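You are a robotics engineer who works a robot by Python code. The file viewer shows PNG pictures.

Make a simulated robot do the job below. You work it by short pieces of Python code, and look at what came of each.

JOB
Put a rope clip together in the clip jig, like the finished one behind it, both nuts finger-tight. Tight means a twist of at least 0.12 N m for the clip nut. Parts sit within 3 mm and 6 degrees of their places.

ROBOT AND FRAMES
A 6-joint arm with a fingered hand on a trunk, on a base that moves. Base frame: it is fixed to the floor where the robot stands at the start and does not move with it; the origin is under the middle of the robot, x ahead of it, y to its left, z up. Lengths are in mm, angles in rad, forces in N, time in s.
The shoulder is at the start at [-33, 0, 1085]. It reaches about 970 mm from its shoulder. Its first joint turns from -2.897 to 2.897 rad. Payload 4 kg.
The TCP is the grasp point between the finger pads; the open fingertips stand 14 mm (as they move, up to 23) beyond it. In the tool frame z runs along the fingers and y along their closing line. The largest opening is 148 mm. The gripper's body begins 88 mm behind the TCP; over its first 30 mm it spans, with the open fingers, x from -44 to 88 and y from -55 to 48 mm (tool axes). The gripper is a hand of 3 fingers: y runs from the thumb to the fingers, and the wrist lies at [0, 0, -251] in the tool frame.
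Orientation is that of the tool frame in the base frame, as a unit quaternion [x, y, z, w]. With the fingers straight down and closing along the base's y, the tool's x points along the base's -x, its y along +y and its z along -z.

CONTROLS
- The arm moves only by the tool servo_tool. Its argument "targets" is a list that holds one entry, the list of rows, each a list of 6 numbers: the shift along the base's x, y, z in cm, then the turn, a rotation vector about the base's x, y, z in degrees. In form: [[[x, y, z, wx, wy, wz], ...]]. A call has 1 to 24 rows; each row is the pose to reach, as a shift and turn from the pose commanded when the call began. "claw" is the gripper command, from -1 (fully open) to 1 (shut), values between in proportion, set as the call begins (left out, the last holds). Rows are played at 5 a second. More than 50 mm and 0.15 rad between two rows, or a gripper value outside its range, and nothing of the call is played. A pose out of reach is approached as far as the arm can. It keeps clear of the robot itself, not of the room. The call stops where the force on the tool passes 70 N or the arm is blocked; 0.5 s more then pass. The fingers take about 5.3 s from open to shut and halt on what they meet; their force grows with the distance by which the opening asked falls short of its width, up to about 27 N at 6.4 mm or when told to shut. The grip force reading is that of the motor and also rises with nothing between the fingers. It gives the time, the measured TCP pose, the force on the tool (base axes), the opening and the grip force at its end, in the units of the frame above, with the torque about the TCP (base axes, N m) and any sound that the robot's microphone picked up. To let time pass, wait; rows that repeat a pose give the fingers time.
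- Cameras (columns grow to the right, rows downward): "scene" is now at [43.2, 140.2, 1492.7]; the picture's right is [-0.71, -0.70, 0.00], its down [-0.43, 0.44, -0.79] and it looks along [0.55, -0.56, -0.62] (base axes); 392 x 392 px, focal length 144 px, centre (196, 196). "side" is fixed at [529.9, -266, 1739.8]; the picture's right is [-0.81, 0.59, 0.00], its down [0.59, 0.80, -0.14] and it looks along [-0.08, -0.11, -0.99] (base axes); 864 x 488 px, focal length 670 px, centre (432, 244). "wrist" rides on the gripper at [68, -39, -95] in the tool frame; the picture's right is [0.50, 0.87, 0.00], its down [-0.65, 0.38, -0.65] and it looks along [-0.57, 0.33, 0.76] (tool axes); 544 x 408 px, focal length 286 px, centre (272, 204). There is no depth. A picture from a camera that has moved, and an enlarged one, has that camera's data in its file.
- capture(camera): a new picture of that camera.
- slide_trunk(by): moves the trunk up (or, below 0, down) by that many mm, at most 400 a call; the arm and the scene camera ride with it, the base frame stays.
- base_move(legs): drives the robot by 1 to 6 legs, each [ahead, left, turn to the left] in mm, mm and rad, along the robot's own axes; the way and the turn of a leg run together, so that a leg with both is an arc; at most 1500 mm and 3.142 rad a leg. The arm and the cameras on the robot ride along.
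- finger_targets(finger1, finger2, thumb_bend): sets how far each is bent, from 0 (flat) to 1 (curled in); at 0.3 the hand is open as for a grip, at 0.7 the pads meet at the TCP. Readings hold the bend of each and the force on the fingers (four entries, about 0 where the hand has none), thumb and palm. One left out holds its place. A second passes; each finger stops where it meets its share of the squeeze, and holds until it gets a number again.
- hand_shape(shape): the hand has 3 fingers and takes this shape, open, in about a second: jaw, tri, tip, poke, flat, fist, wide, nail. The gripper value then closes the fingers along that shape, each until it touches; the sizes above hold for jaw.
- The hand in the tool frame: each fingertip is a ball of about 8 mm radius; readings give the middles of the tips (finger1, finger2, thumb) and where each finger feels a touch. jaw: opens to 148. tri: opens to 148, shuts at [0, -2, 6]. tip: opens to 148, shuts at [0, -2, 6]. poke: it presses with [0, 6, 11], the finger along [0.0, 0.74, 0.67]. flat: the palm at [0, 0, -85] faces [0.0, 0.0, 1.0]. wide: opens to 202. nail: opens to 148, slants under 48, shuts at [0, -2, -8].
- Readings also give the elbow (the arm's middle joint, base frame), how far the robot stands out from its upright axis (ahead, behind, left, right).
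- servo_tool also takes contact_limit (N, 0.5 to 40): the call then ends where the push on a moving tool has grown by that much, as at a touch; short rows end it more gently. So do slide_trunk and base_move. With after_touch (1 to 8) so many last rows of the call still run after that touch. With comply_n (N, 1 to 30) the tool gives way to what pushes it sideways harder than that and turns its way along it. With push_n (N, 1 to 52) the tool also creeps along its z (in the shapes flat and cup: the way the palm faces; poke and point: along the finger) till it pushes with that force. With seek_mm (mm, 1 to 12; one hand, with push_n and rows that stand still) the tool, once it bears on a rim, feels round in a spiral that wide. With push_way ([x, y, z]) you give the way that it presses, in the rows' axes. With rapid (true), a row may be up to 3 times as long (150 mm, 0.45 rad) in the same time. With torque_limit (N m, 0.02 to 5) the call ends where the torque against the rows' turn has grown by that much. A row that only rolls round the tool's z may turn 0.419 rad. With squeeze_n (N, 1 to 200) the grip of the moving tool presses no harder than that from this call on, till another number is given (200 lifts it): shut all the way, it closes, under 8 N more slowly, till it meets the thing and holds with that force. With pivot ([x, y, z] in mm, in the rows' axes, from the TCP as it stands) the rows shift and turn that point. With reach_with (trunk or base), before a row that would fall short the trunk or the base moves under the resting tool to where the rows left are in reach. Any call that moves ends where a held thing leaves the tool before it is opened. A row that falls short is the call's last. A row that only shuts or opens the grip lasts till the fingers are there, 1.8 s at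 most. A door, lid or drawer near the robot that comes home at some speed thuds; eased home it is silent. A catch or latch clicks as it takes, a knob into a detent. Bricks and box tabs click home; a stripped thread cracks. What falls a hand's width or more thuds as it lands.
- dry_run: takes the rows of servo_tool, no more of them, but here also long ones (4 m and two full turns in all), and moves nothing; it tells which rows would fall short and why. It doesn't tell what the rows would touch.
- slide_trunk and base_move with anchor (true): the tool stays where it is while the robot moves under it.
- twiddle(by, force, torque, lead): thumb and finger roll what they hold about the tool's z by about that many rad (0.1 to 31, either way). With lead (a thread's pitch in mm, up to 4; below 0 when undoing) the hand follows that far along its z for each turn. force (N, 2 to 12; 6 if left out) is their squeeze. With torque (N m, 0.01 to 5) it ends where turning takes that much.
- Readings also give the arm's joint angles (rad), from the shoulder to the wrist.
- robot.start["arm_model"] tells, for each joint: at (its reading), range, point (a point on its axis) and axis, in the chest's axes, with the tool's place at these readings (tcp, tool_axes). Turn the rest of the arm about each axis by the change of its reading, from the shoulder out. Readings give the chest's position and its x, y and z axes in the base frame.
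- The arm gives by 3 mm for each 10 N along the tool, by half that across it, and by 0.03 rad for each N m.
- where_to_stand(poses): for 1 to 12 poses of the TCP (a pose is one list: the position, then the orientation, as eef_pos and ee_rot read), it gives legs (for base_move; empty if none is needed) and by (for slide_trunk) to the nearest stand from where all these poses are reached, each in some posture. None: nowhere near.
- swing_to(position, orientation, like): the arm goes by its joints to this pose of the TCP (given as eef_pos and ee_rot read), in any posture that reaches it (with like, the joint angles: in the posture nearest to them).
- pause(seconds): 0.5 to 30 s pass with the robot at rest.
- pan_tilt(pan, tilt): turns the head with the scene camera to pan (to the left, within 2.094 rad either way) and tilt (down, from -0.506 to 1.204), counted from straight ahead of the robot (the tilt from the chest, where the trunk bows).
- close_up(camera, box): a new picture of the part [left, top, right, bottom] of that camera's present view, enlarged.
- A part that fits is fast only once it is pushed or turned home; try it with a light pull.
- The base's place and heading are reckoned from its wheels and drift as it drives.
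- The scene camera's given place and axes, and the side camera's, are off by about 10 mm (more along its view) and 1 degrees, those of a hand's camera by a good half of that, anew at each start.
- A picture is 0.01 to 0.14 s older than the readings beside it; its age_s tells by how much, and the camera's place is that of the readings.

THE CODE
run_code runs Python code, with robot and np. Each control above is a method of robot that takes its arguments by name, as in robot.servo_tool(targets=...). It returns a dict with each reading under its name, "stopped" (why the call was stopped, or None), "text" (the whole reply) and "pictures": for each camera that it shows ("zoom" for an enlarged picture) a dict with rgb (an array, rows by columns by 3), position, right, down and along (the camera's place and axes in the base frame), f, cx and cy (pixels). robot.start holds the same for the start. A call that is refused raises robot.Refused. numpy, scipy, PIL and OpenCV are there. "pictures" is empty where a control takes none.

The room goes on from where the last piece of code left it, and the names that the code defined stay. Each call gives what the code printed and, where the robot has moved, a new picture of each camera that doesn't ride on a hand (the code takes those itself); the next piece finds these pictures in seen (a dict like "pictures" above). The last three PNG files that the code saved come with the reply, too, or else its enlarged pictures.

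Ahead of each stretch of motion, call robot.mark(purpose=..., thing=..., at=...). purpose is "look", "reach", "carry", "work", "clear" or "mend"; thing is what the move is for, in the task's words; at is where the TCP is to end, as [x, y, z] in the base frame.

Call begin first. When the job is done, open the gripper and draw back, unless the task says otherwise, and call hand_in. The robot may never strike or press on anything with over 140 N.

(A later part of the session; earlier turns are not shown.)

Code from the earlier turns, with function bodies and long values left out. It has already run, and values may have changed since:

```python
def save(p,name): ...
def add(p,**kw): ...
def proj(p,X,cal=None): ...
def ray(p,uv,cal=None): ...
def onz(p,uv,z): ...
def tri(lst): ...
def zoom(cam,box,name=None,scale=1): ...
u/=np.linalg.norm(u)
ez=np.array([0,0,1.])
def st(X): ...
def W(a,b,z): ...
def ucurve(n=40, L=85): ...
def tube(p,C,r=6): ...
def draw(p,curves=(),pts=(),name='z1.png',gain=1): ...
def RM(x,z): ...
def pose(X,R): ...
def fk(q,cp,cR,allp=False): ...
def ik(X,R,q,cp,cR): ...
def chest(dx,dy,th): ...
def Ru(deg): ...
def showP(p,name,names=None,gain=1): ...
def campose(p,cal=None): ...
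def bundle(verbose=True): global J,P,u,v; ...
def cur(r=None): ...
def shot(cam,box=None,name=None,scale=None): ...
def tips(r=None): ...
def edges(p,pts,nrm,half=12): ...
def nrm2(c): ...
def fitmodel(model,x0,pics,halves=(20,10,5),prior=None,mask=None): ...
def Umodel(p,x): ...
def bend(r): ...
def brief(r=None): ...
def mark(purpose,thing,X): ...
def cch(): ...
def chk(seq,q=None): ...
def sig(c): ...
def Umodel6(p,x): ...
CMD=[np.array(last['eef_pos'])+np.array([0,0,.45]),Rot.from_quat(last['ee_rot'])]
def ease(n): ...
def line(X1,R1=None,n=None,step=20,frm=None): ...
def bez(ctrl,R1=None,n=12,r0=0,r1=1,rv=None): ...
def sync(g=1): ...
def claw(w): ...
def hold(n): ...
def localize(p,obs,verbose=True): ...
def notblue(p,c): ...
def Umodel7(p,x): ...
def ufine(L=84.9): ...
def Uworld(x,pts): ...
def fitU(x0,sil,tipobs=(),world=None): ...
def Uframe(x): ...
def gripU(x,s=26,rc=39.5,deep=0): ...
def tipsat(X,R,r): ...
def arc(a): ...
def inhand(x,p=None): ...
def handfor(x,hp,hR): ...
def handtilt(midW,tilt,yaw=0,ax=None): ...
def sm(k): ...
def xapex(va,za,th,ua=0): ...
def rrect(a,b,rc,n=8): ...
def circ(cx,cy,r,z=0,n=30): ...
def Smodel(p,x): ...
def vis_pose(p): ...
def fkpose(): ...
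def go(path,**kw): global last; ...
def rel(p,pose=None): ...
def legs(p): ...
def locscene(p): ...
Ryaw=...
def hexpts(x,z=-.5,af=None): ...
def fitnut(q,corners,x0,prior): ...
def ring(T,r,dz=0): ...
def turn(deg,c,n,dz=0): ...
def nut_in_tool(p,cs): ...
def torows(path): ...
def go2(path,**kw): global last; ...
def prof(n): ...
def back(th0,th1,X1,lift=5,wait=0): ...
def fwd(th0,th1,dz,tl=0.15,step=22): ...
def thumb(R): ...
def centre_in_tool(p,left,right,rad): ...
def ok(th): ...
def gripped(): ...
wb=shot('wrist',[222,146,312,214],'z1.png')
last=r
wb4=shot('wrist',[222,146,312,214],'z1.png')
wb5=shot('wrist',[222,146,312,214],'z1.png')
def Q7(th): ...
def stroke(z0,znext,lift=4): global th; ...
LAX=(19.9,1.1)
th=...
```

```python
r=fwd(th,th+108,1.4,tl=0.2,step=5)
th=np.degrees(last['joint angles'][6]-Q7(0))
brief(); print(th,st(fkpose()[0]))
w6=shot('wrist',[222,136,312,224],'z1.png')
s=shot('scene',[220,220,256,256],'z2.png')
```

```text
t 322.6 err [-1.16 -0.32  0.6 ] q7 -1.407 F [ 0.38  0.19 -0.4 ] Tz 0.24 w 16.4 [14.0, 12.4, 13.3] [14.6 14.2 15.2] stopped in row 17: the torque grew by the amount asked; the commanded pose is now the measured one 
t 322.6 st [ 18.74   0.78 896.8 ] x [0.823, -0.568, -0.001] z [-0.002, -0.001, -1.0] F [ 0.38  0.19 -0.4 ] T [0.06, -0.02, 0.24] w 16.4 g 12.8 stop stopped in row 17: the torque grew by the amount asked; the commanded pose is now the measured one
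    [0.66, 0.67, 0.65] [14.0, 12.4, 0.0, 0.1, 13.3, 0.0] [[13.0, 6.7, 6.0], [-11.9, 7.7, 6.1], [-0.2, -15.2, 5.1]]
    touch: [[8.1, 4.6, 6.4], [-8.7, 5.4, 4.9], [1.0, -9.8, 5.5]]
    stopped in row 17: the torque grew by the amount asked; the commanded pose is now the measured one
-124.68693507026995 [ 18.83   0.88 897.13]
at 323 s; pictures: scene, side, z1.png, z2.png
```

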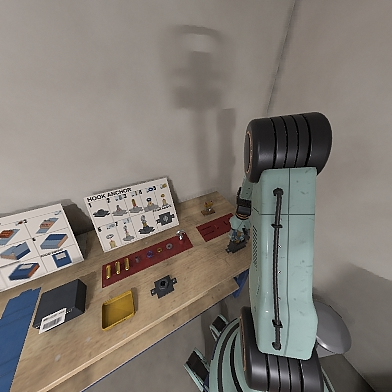

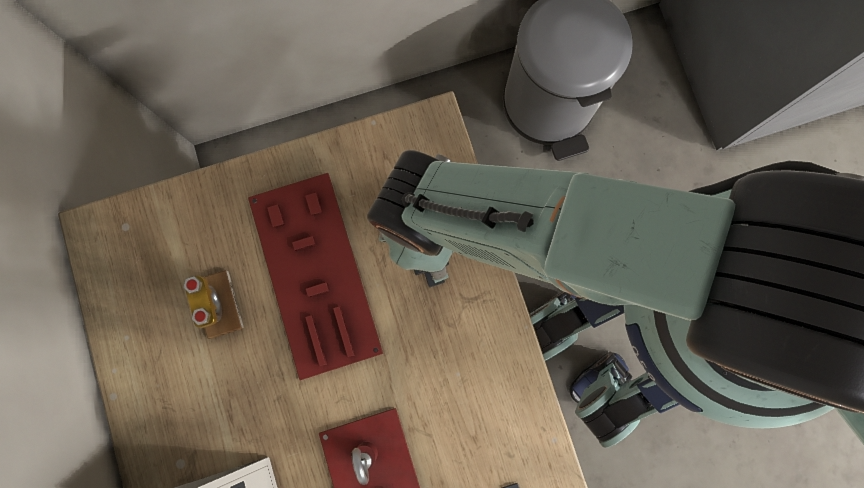

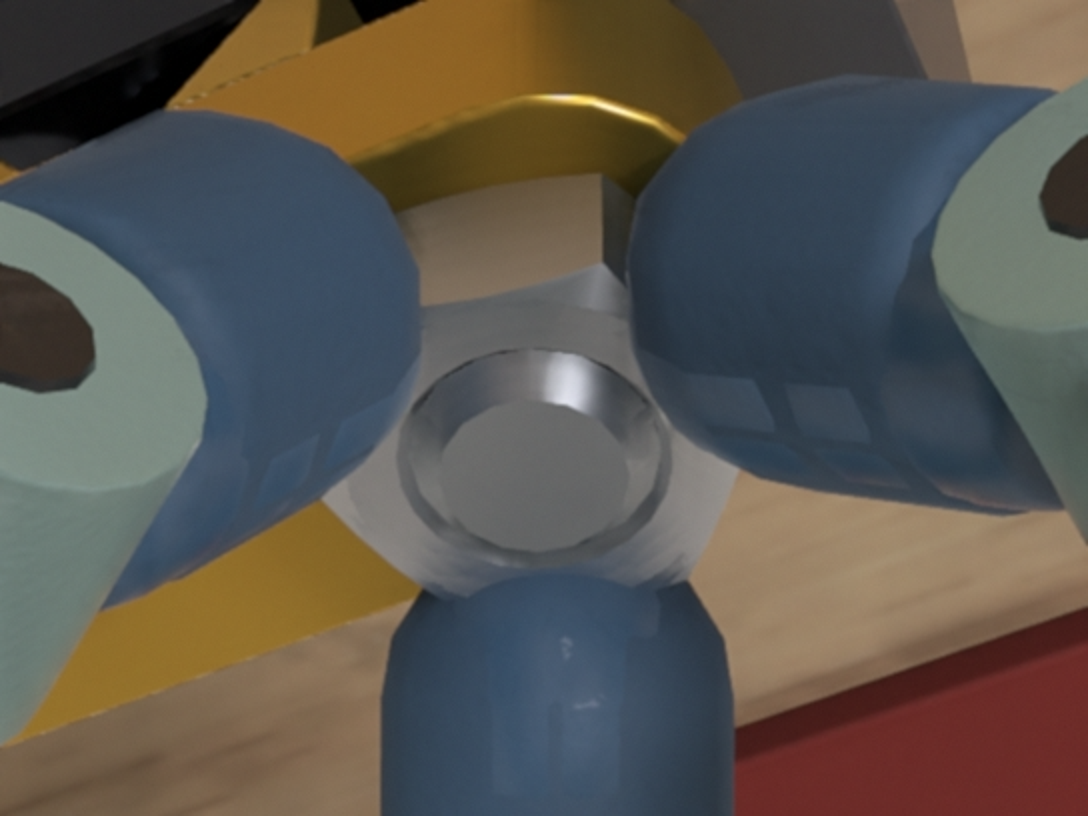

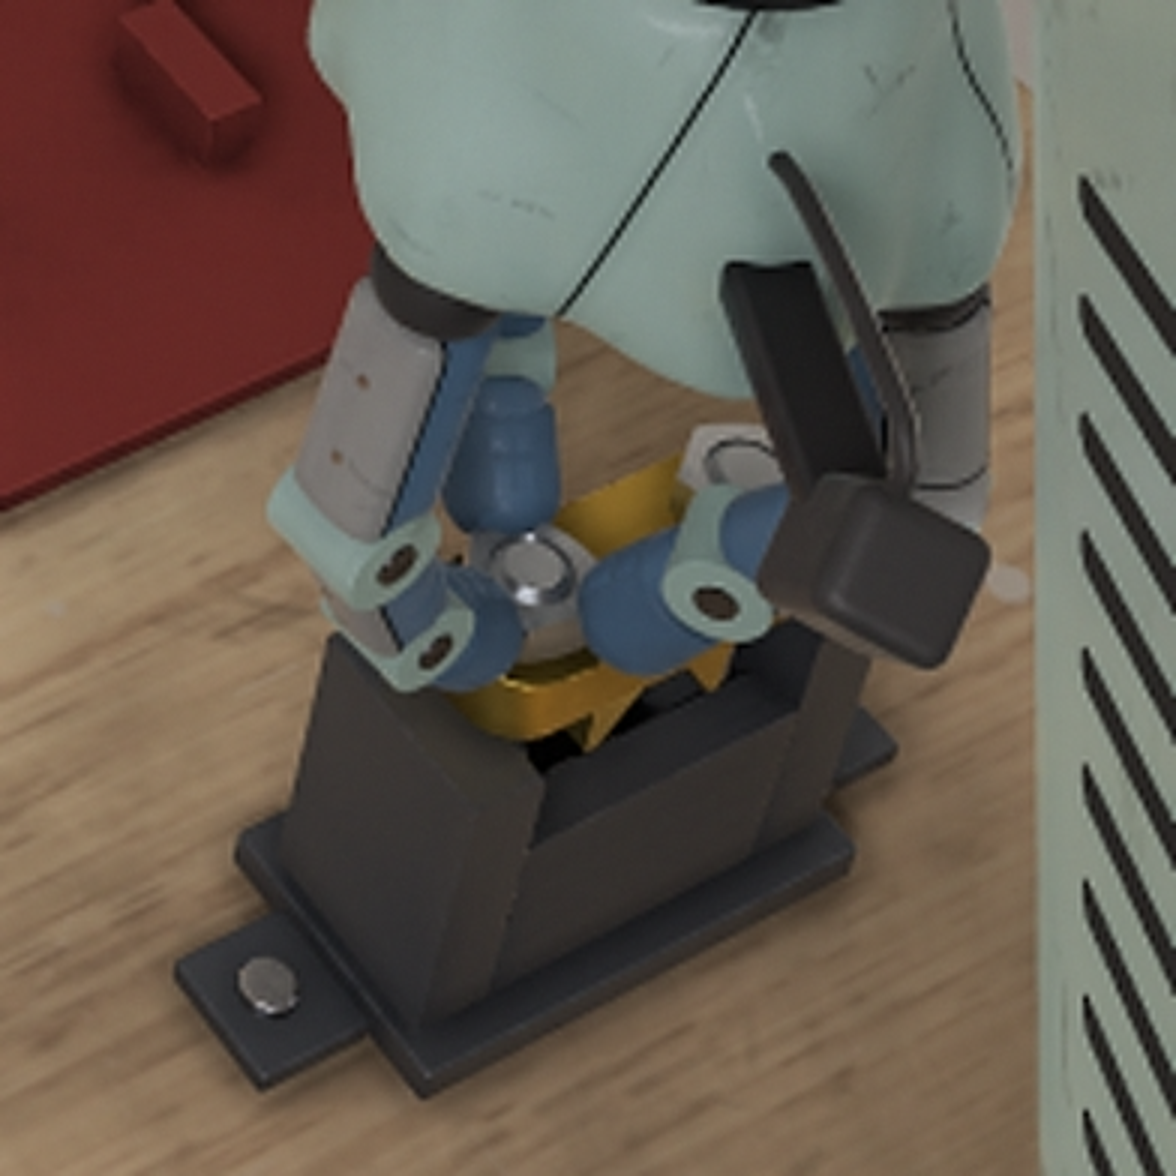

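```python
w7=shot('wrist',[110,130,310,280],'z1.png')
for nm,p_,cs_,t_ in [('wb',wb,[(405,317),(717,311),(862,515),(716,704),(431,712),(270,526)],46.16),('wb4',wb4,[(417,186),(730,205),(852,435),(684,628),(395,611),(256,402)],46.16),('wb5',wb5,[None,(634,211),None,(780,613),None,(287,527)],72.9)]:
    x=nut_in_tool(p_,cs_); print(nm,t_+x[3])
```

```text
nut in tool [-2.39  2.96  8.18 -1.05] res [ 1.65 -4.25 -3.01 -4.31 -2.3   0.08 -3.32  5.79  2.5   3.11  4.53  0.43]
wb 45.10832211752193
nut in tool [1.57 0.24 8.09 4.28] res [-1.02  1.16  0.84  0.96  1.89 -0.18 -2.02 -1.59  1.42  0.3  -1.11 -0.81]
wb4 50.441549631210236
nut in tool [  0.3    1.43   7.98 -17.21] res [ 0.59 -1.29 -1.37 -0.01  0.71  1.39]
wb5 55.686038562573934
at 323 s; pictures: z1.png
```

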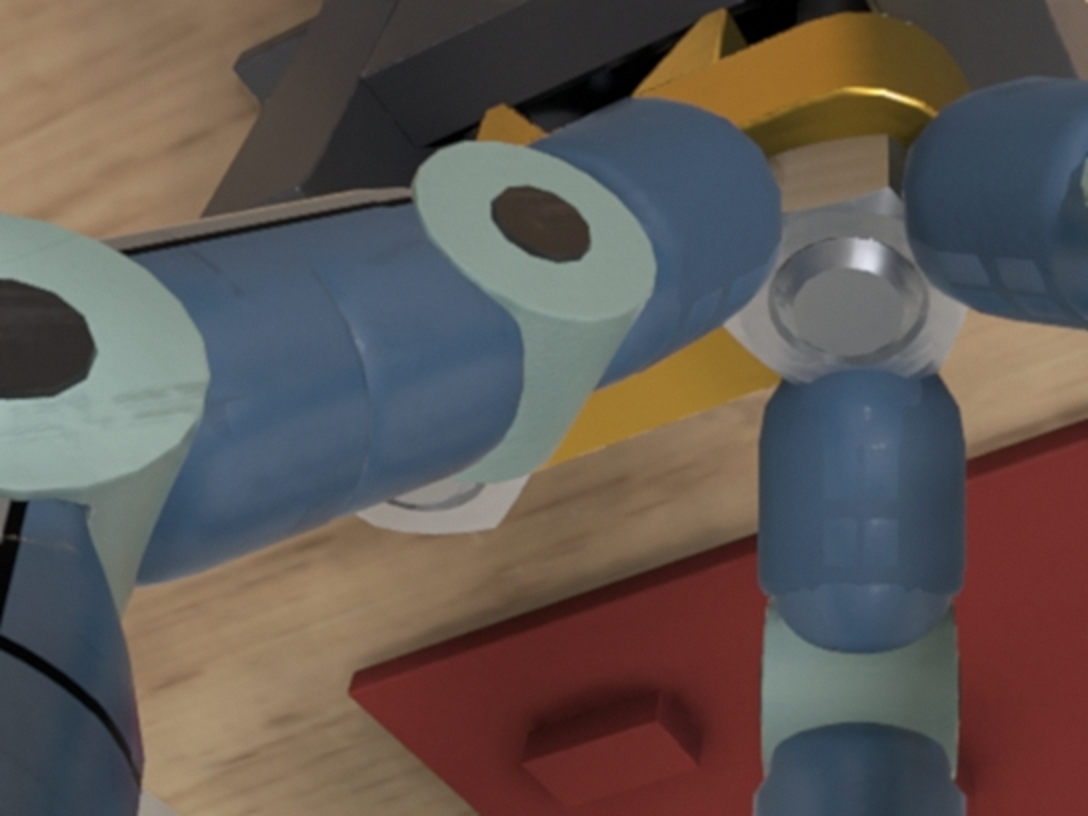

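```python
X0=CMD[0].copy(); X1=X0+140*ez-45*u
mark('clear','rope clip',X1)
r=go(hold(2)+bez([X0+70*ez,X1],None,n=10),claw=claw(75))
w8=shot('wrist',[170,0,370,150],'z1.png')
s=shot('scene',[220,220,256,256],'z2.png')
s2=shot('scene',[192,190,228,226],'z3.png')
```

```text
err [ 0.79 -0.5   0.6 ] [-0.09  0.07 -0.25]
t 326.4 st [ -25.47    0.28 1037.4 ] x [0.825, -0.565, -0.002] z [-0.004, -0.001, -1.0] F [ 0.19 -0.38  0.1 ] T [0.02, 0.0, -0.02] w 75.3 g 0.1 stop None
    [0.5, 0.5, 0.49] [0.0, 0.1, 0.0, 0.0, 0.0, 0.0] [[39.5, 22.1, 5.9], [-38.9, 23.1, 5.7], [-0.1, -46.7, 5.6]]
at 326 s; pictures: scene, side, z1.png, z2.png, z3.png
```

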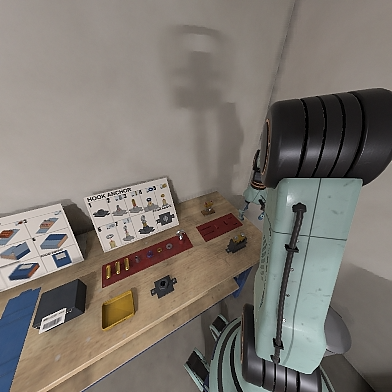

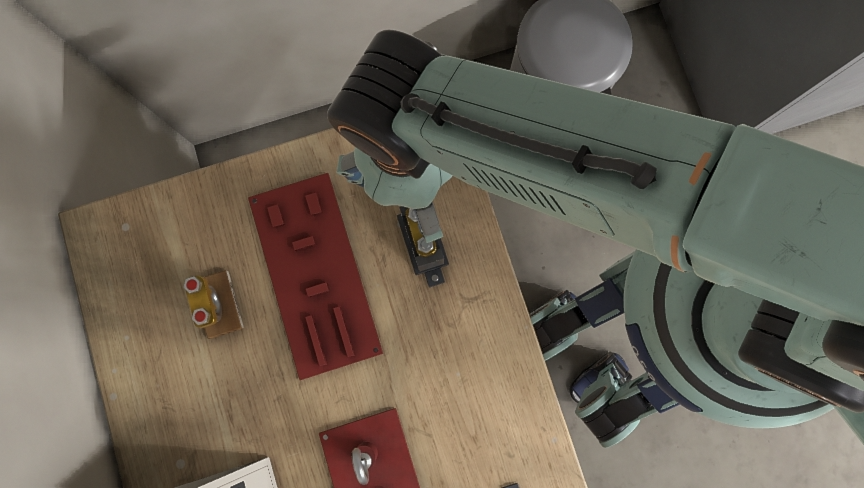

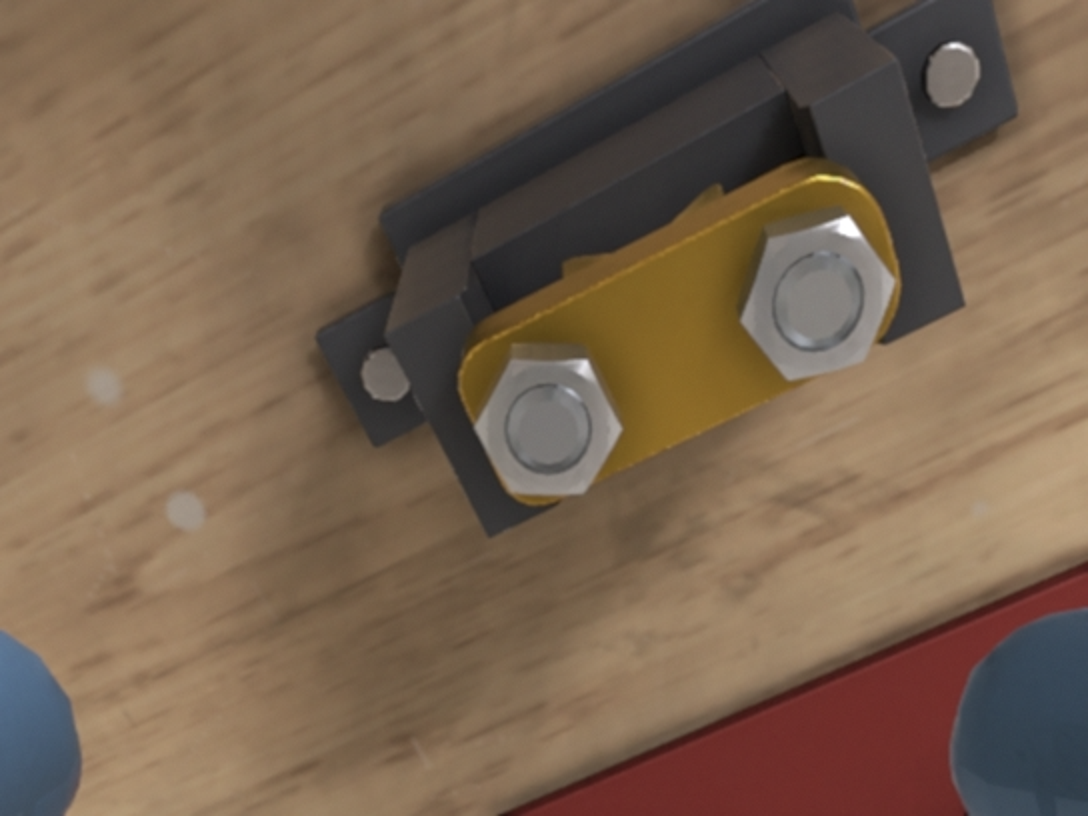

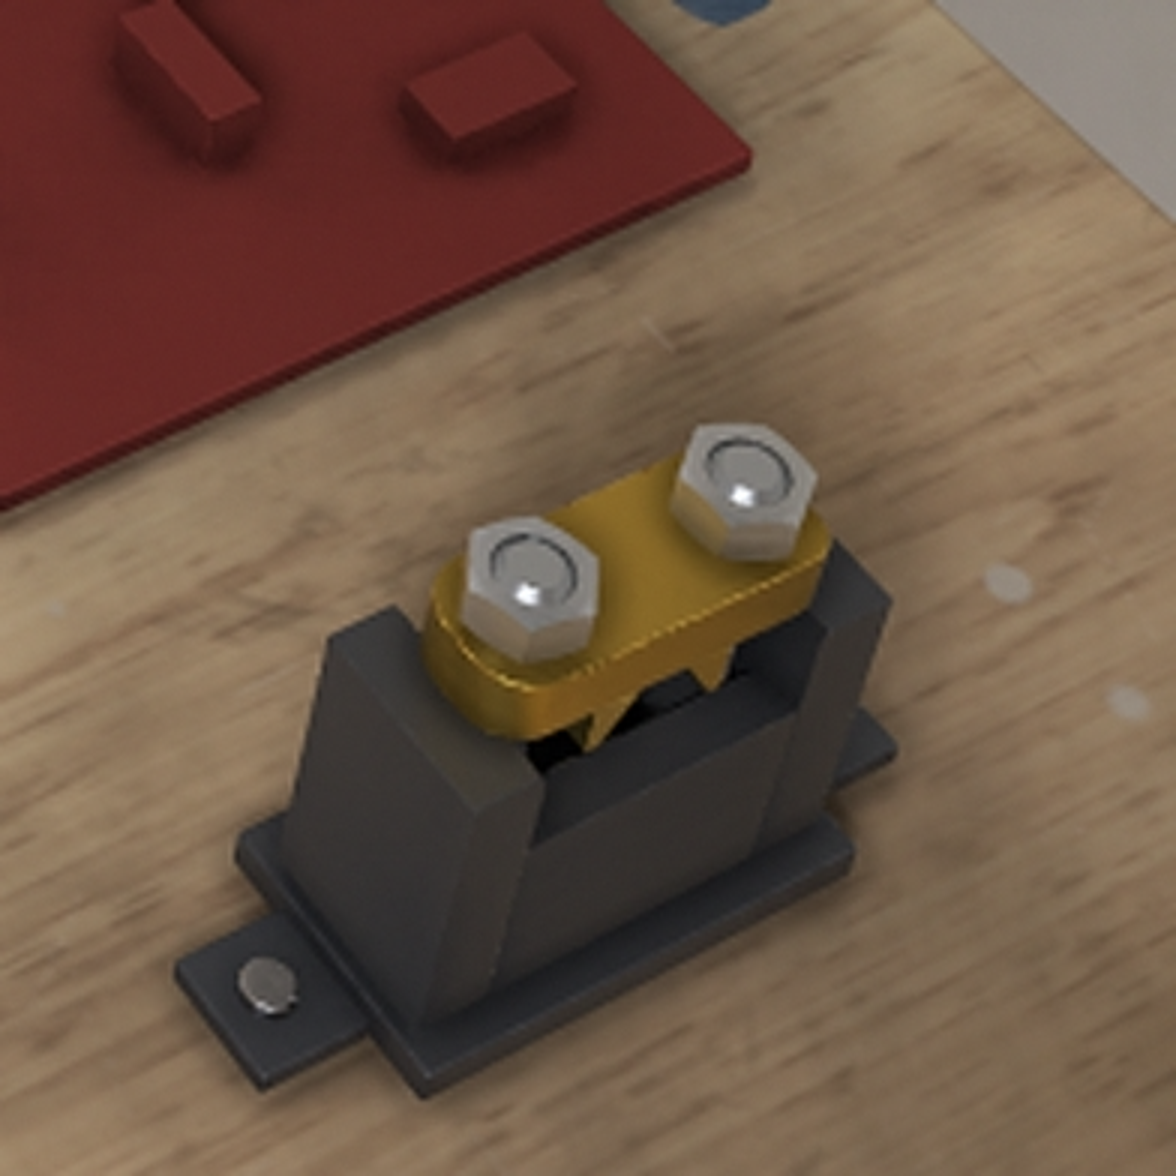

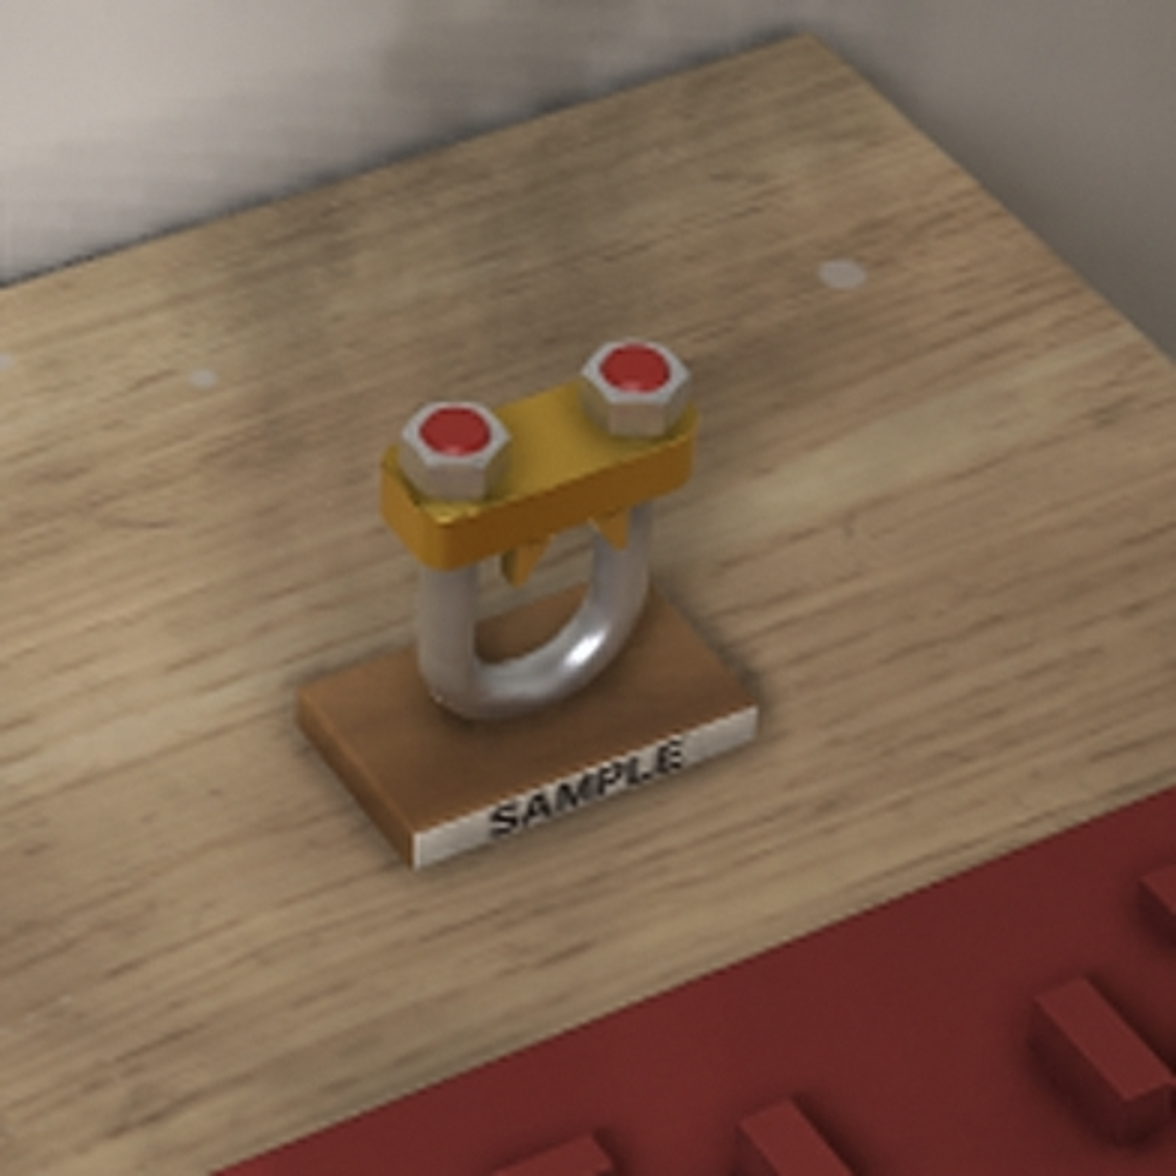

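```python
locscene(s)
print('scene L',st(onz(s,(533,564),890.3)),'R',st(onz(s,(749,469),890.3)))
t8=thumb(cur()[1])
c1=[(511,358),(587,359),(623,427),(584,493),(511,493),(474,428)]
c2=[(768,237),(847,213),(895,280),(864,361),(789,381),(740,319)]
for nm,cs_ in(('nut1',c1),('nut2',c2)):
    x=nut_in_tool(w8,cs_); print(nm,(t8+x[3])%60, st(cur()[0]+cur()[1].apply(x[:3])))
x=nut_in_tool(w6,[None,(603,262),None,None,None,None]) if False else None
# jig-relative: post-top outer corners
q=rel(w8,cur())
pc=np.array([st(onz(q,p_,864.7)) for p_ in [(386,335),(897,57),(965,304),(489,536)]]); print(pc,pc.mean(0))
for nm,p_ in(('R',(548,431)),('L',(820,304))): print(nm,st(onz(q,p_,890.3))-pc.mean(0))
sc=np.array([st(onz(q,p_,878.8)) for p_ in [(520,321),(780,192),(620,472),(780,394),(470,425),(890,240)]])-pc.mean(0); print(sc)
print('nut 2 under load: hand',th,' corner dir',np.degrees(np.arctan2((603-535)/20.8,(457-262)/20.8/0.83)))
```

```text
scene L [ 20.29   0.88 890.3 ] R [-21.13  -0.74 890.3 ]
nut in tool [  3.44   1.4  145.62   0.39] res [-0.58  0.19 -0.16 -0.41 -0.32  0.9   0.28  0.23  0.87 -0.09 -0.05 -0.81]
nut1 56.021082077494356 [-22.39  -0.69 891.77]
nut in tool [ 37.15  25.3  144.75 -13.87] res [-0.18 -0.54  1.    1.53  0.66 -1.03 -0.06 -0.61 -1.07 -0.92 -0.43  1.51]
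nut2 41.75817883787553 [ 18.93   0.01 892.49]
[[-42.83 -17.1  864.7 ]
 [ 40.81 -17.42 864.7 ]
 [ 40.64  18.09 864.7 ]
 [-42.7   18.11 864.7 ]] [ -1.02   0.42 864.7 ]
R [-21.74  -0.49  25.6 ]
L [20.2   0.68 25.6 ]
[[-20.2  -13.2   14.1 ]
 [ 20.39 -12.27  14.1 ]
 [-15.74  13.18  14.1 ]
 [ 11.02  13.17  14.1 ]
 [-33.74  -3.33  14.1 ]
 [ 32.57   0.29  14.1 ]]
nut 2 under load: hand -124.68693507026995  corner dir 16.142341128947237
at 326 s; pictures: none, as the robot has not moved
```

Request:
hand_in()

```text
Handed in.
```

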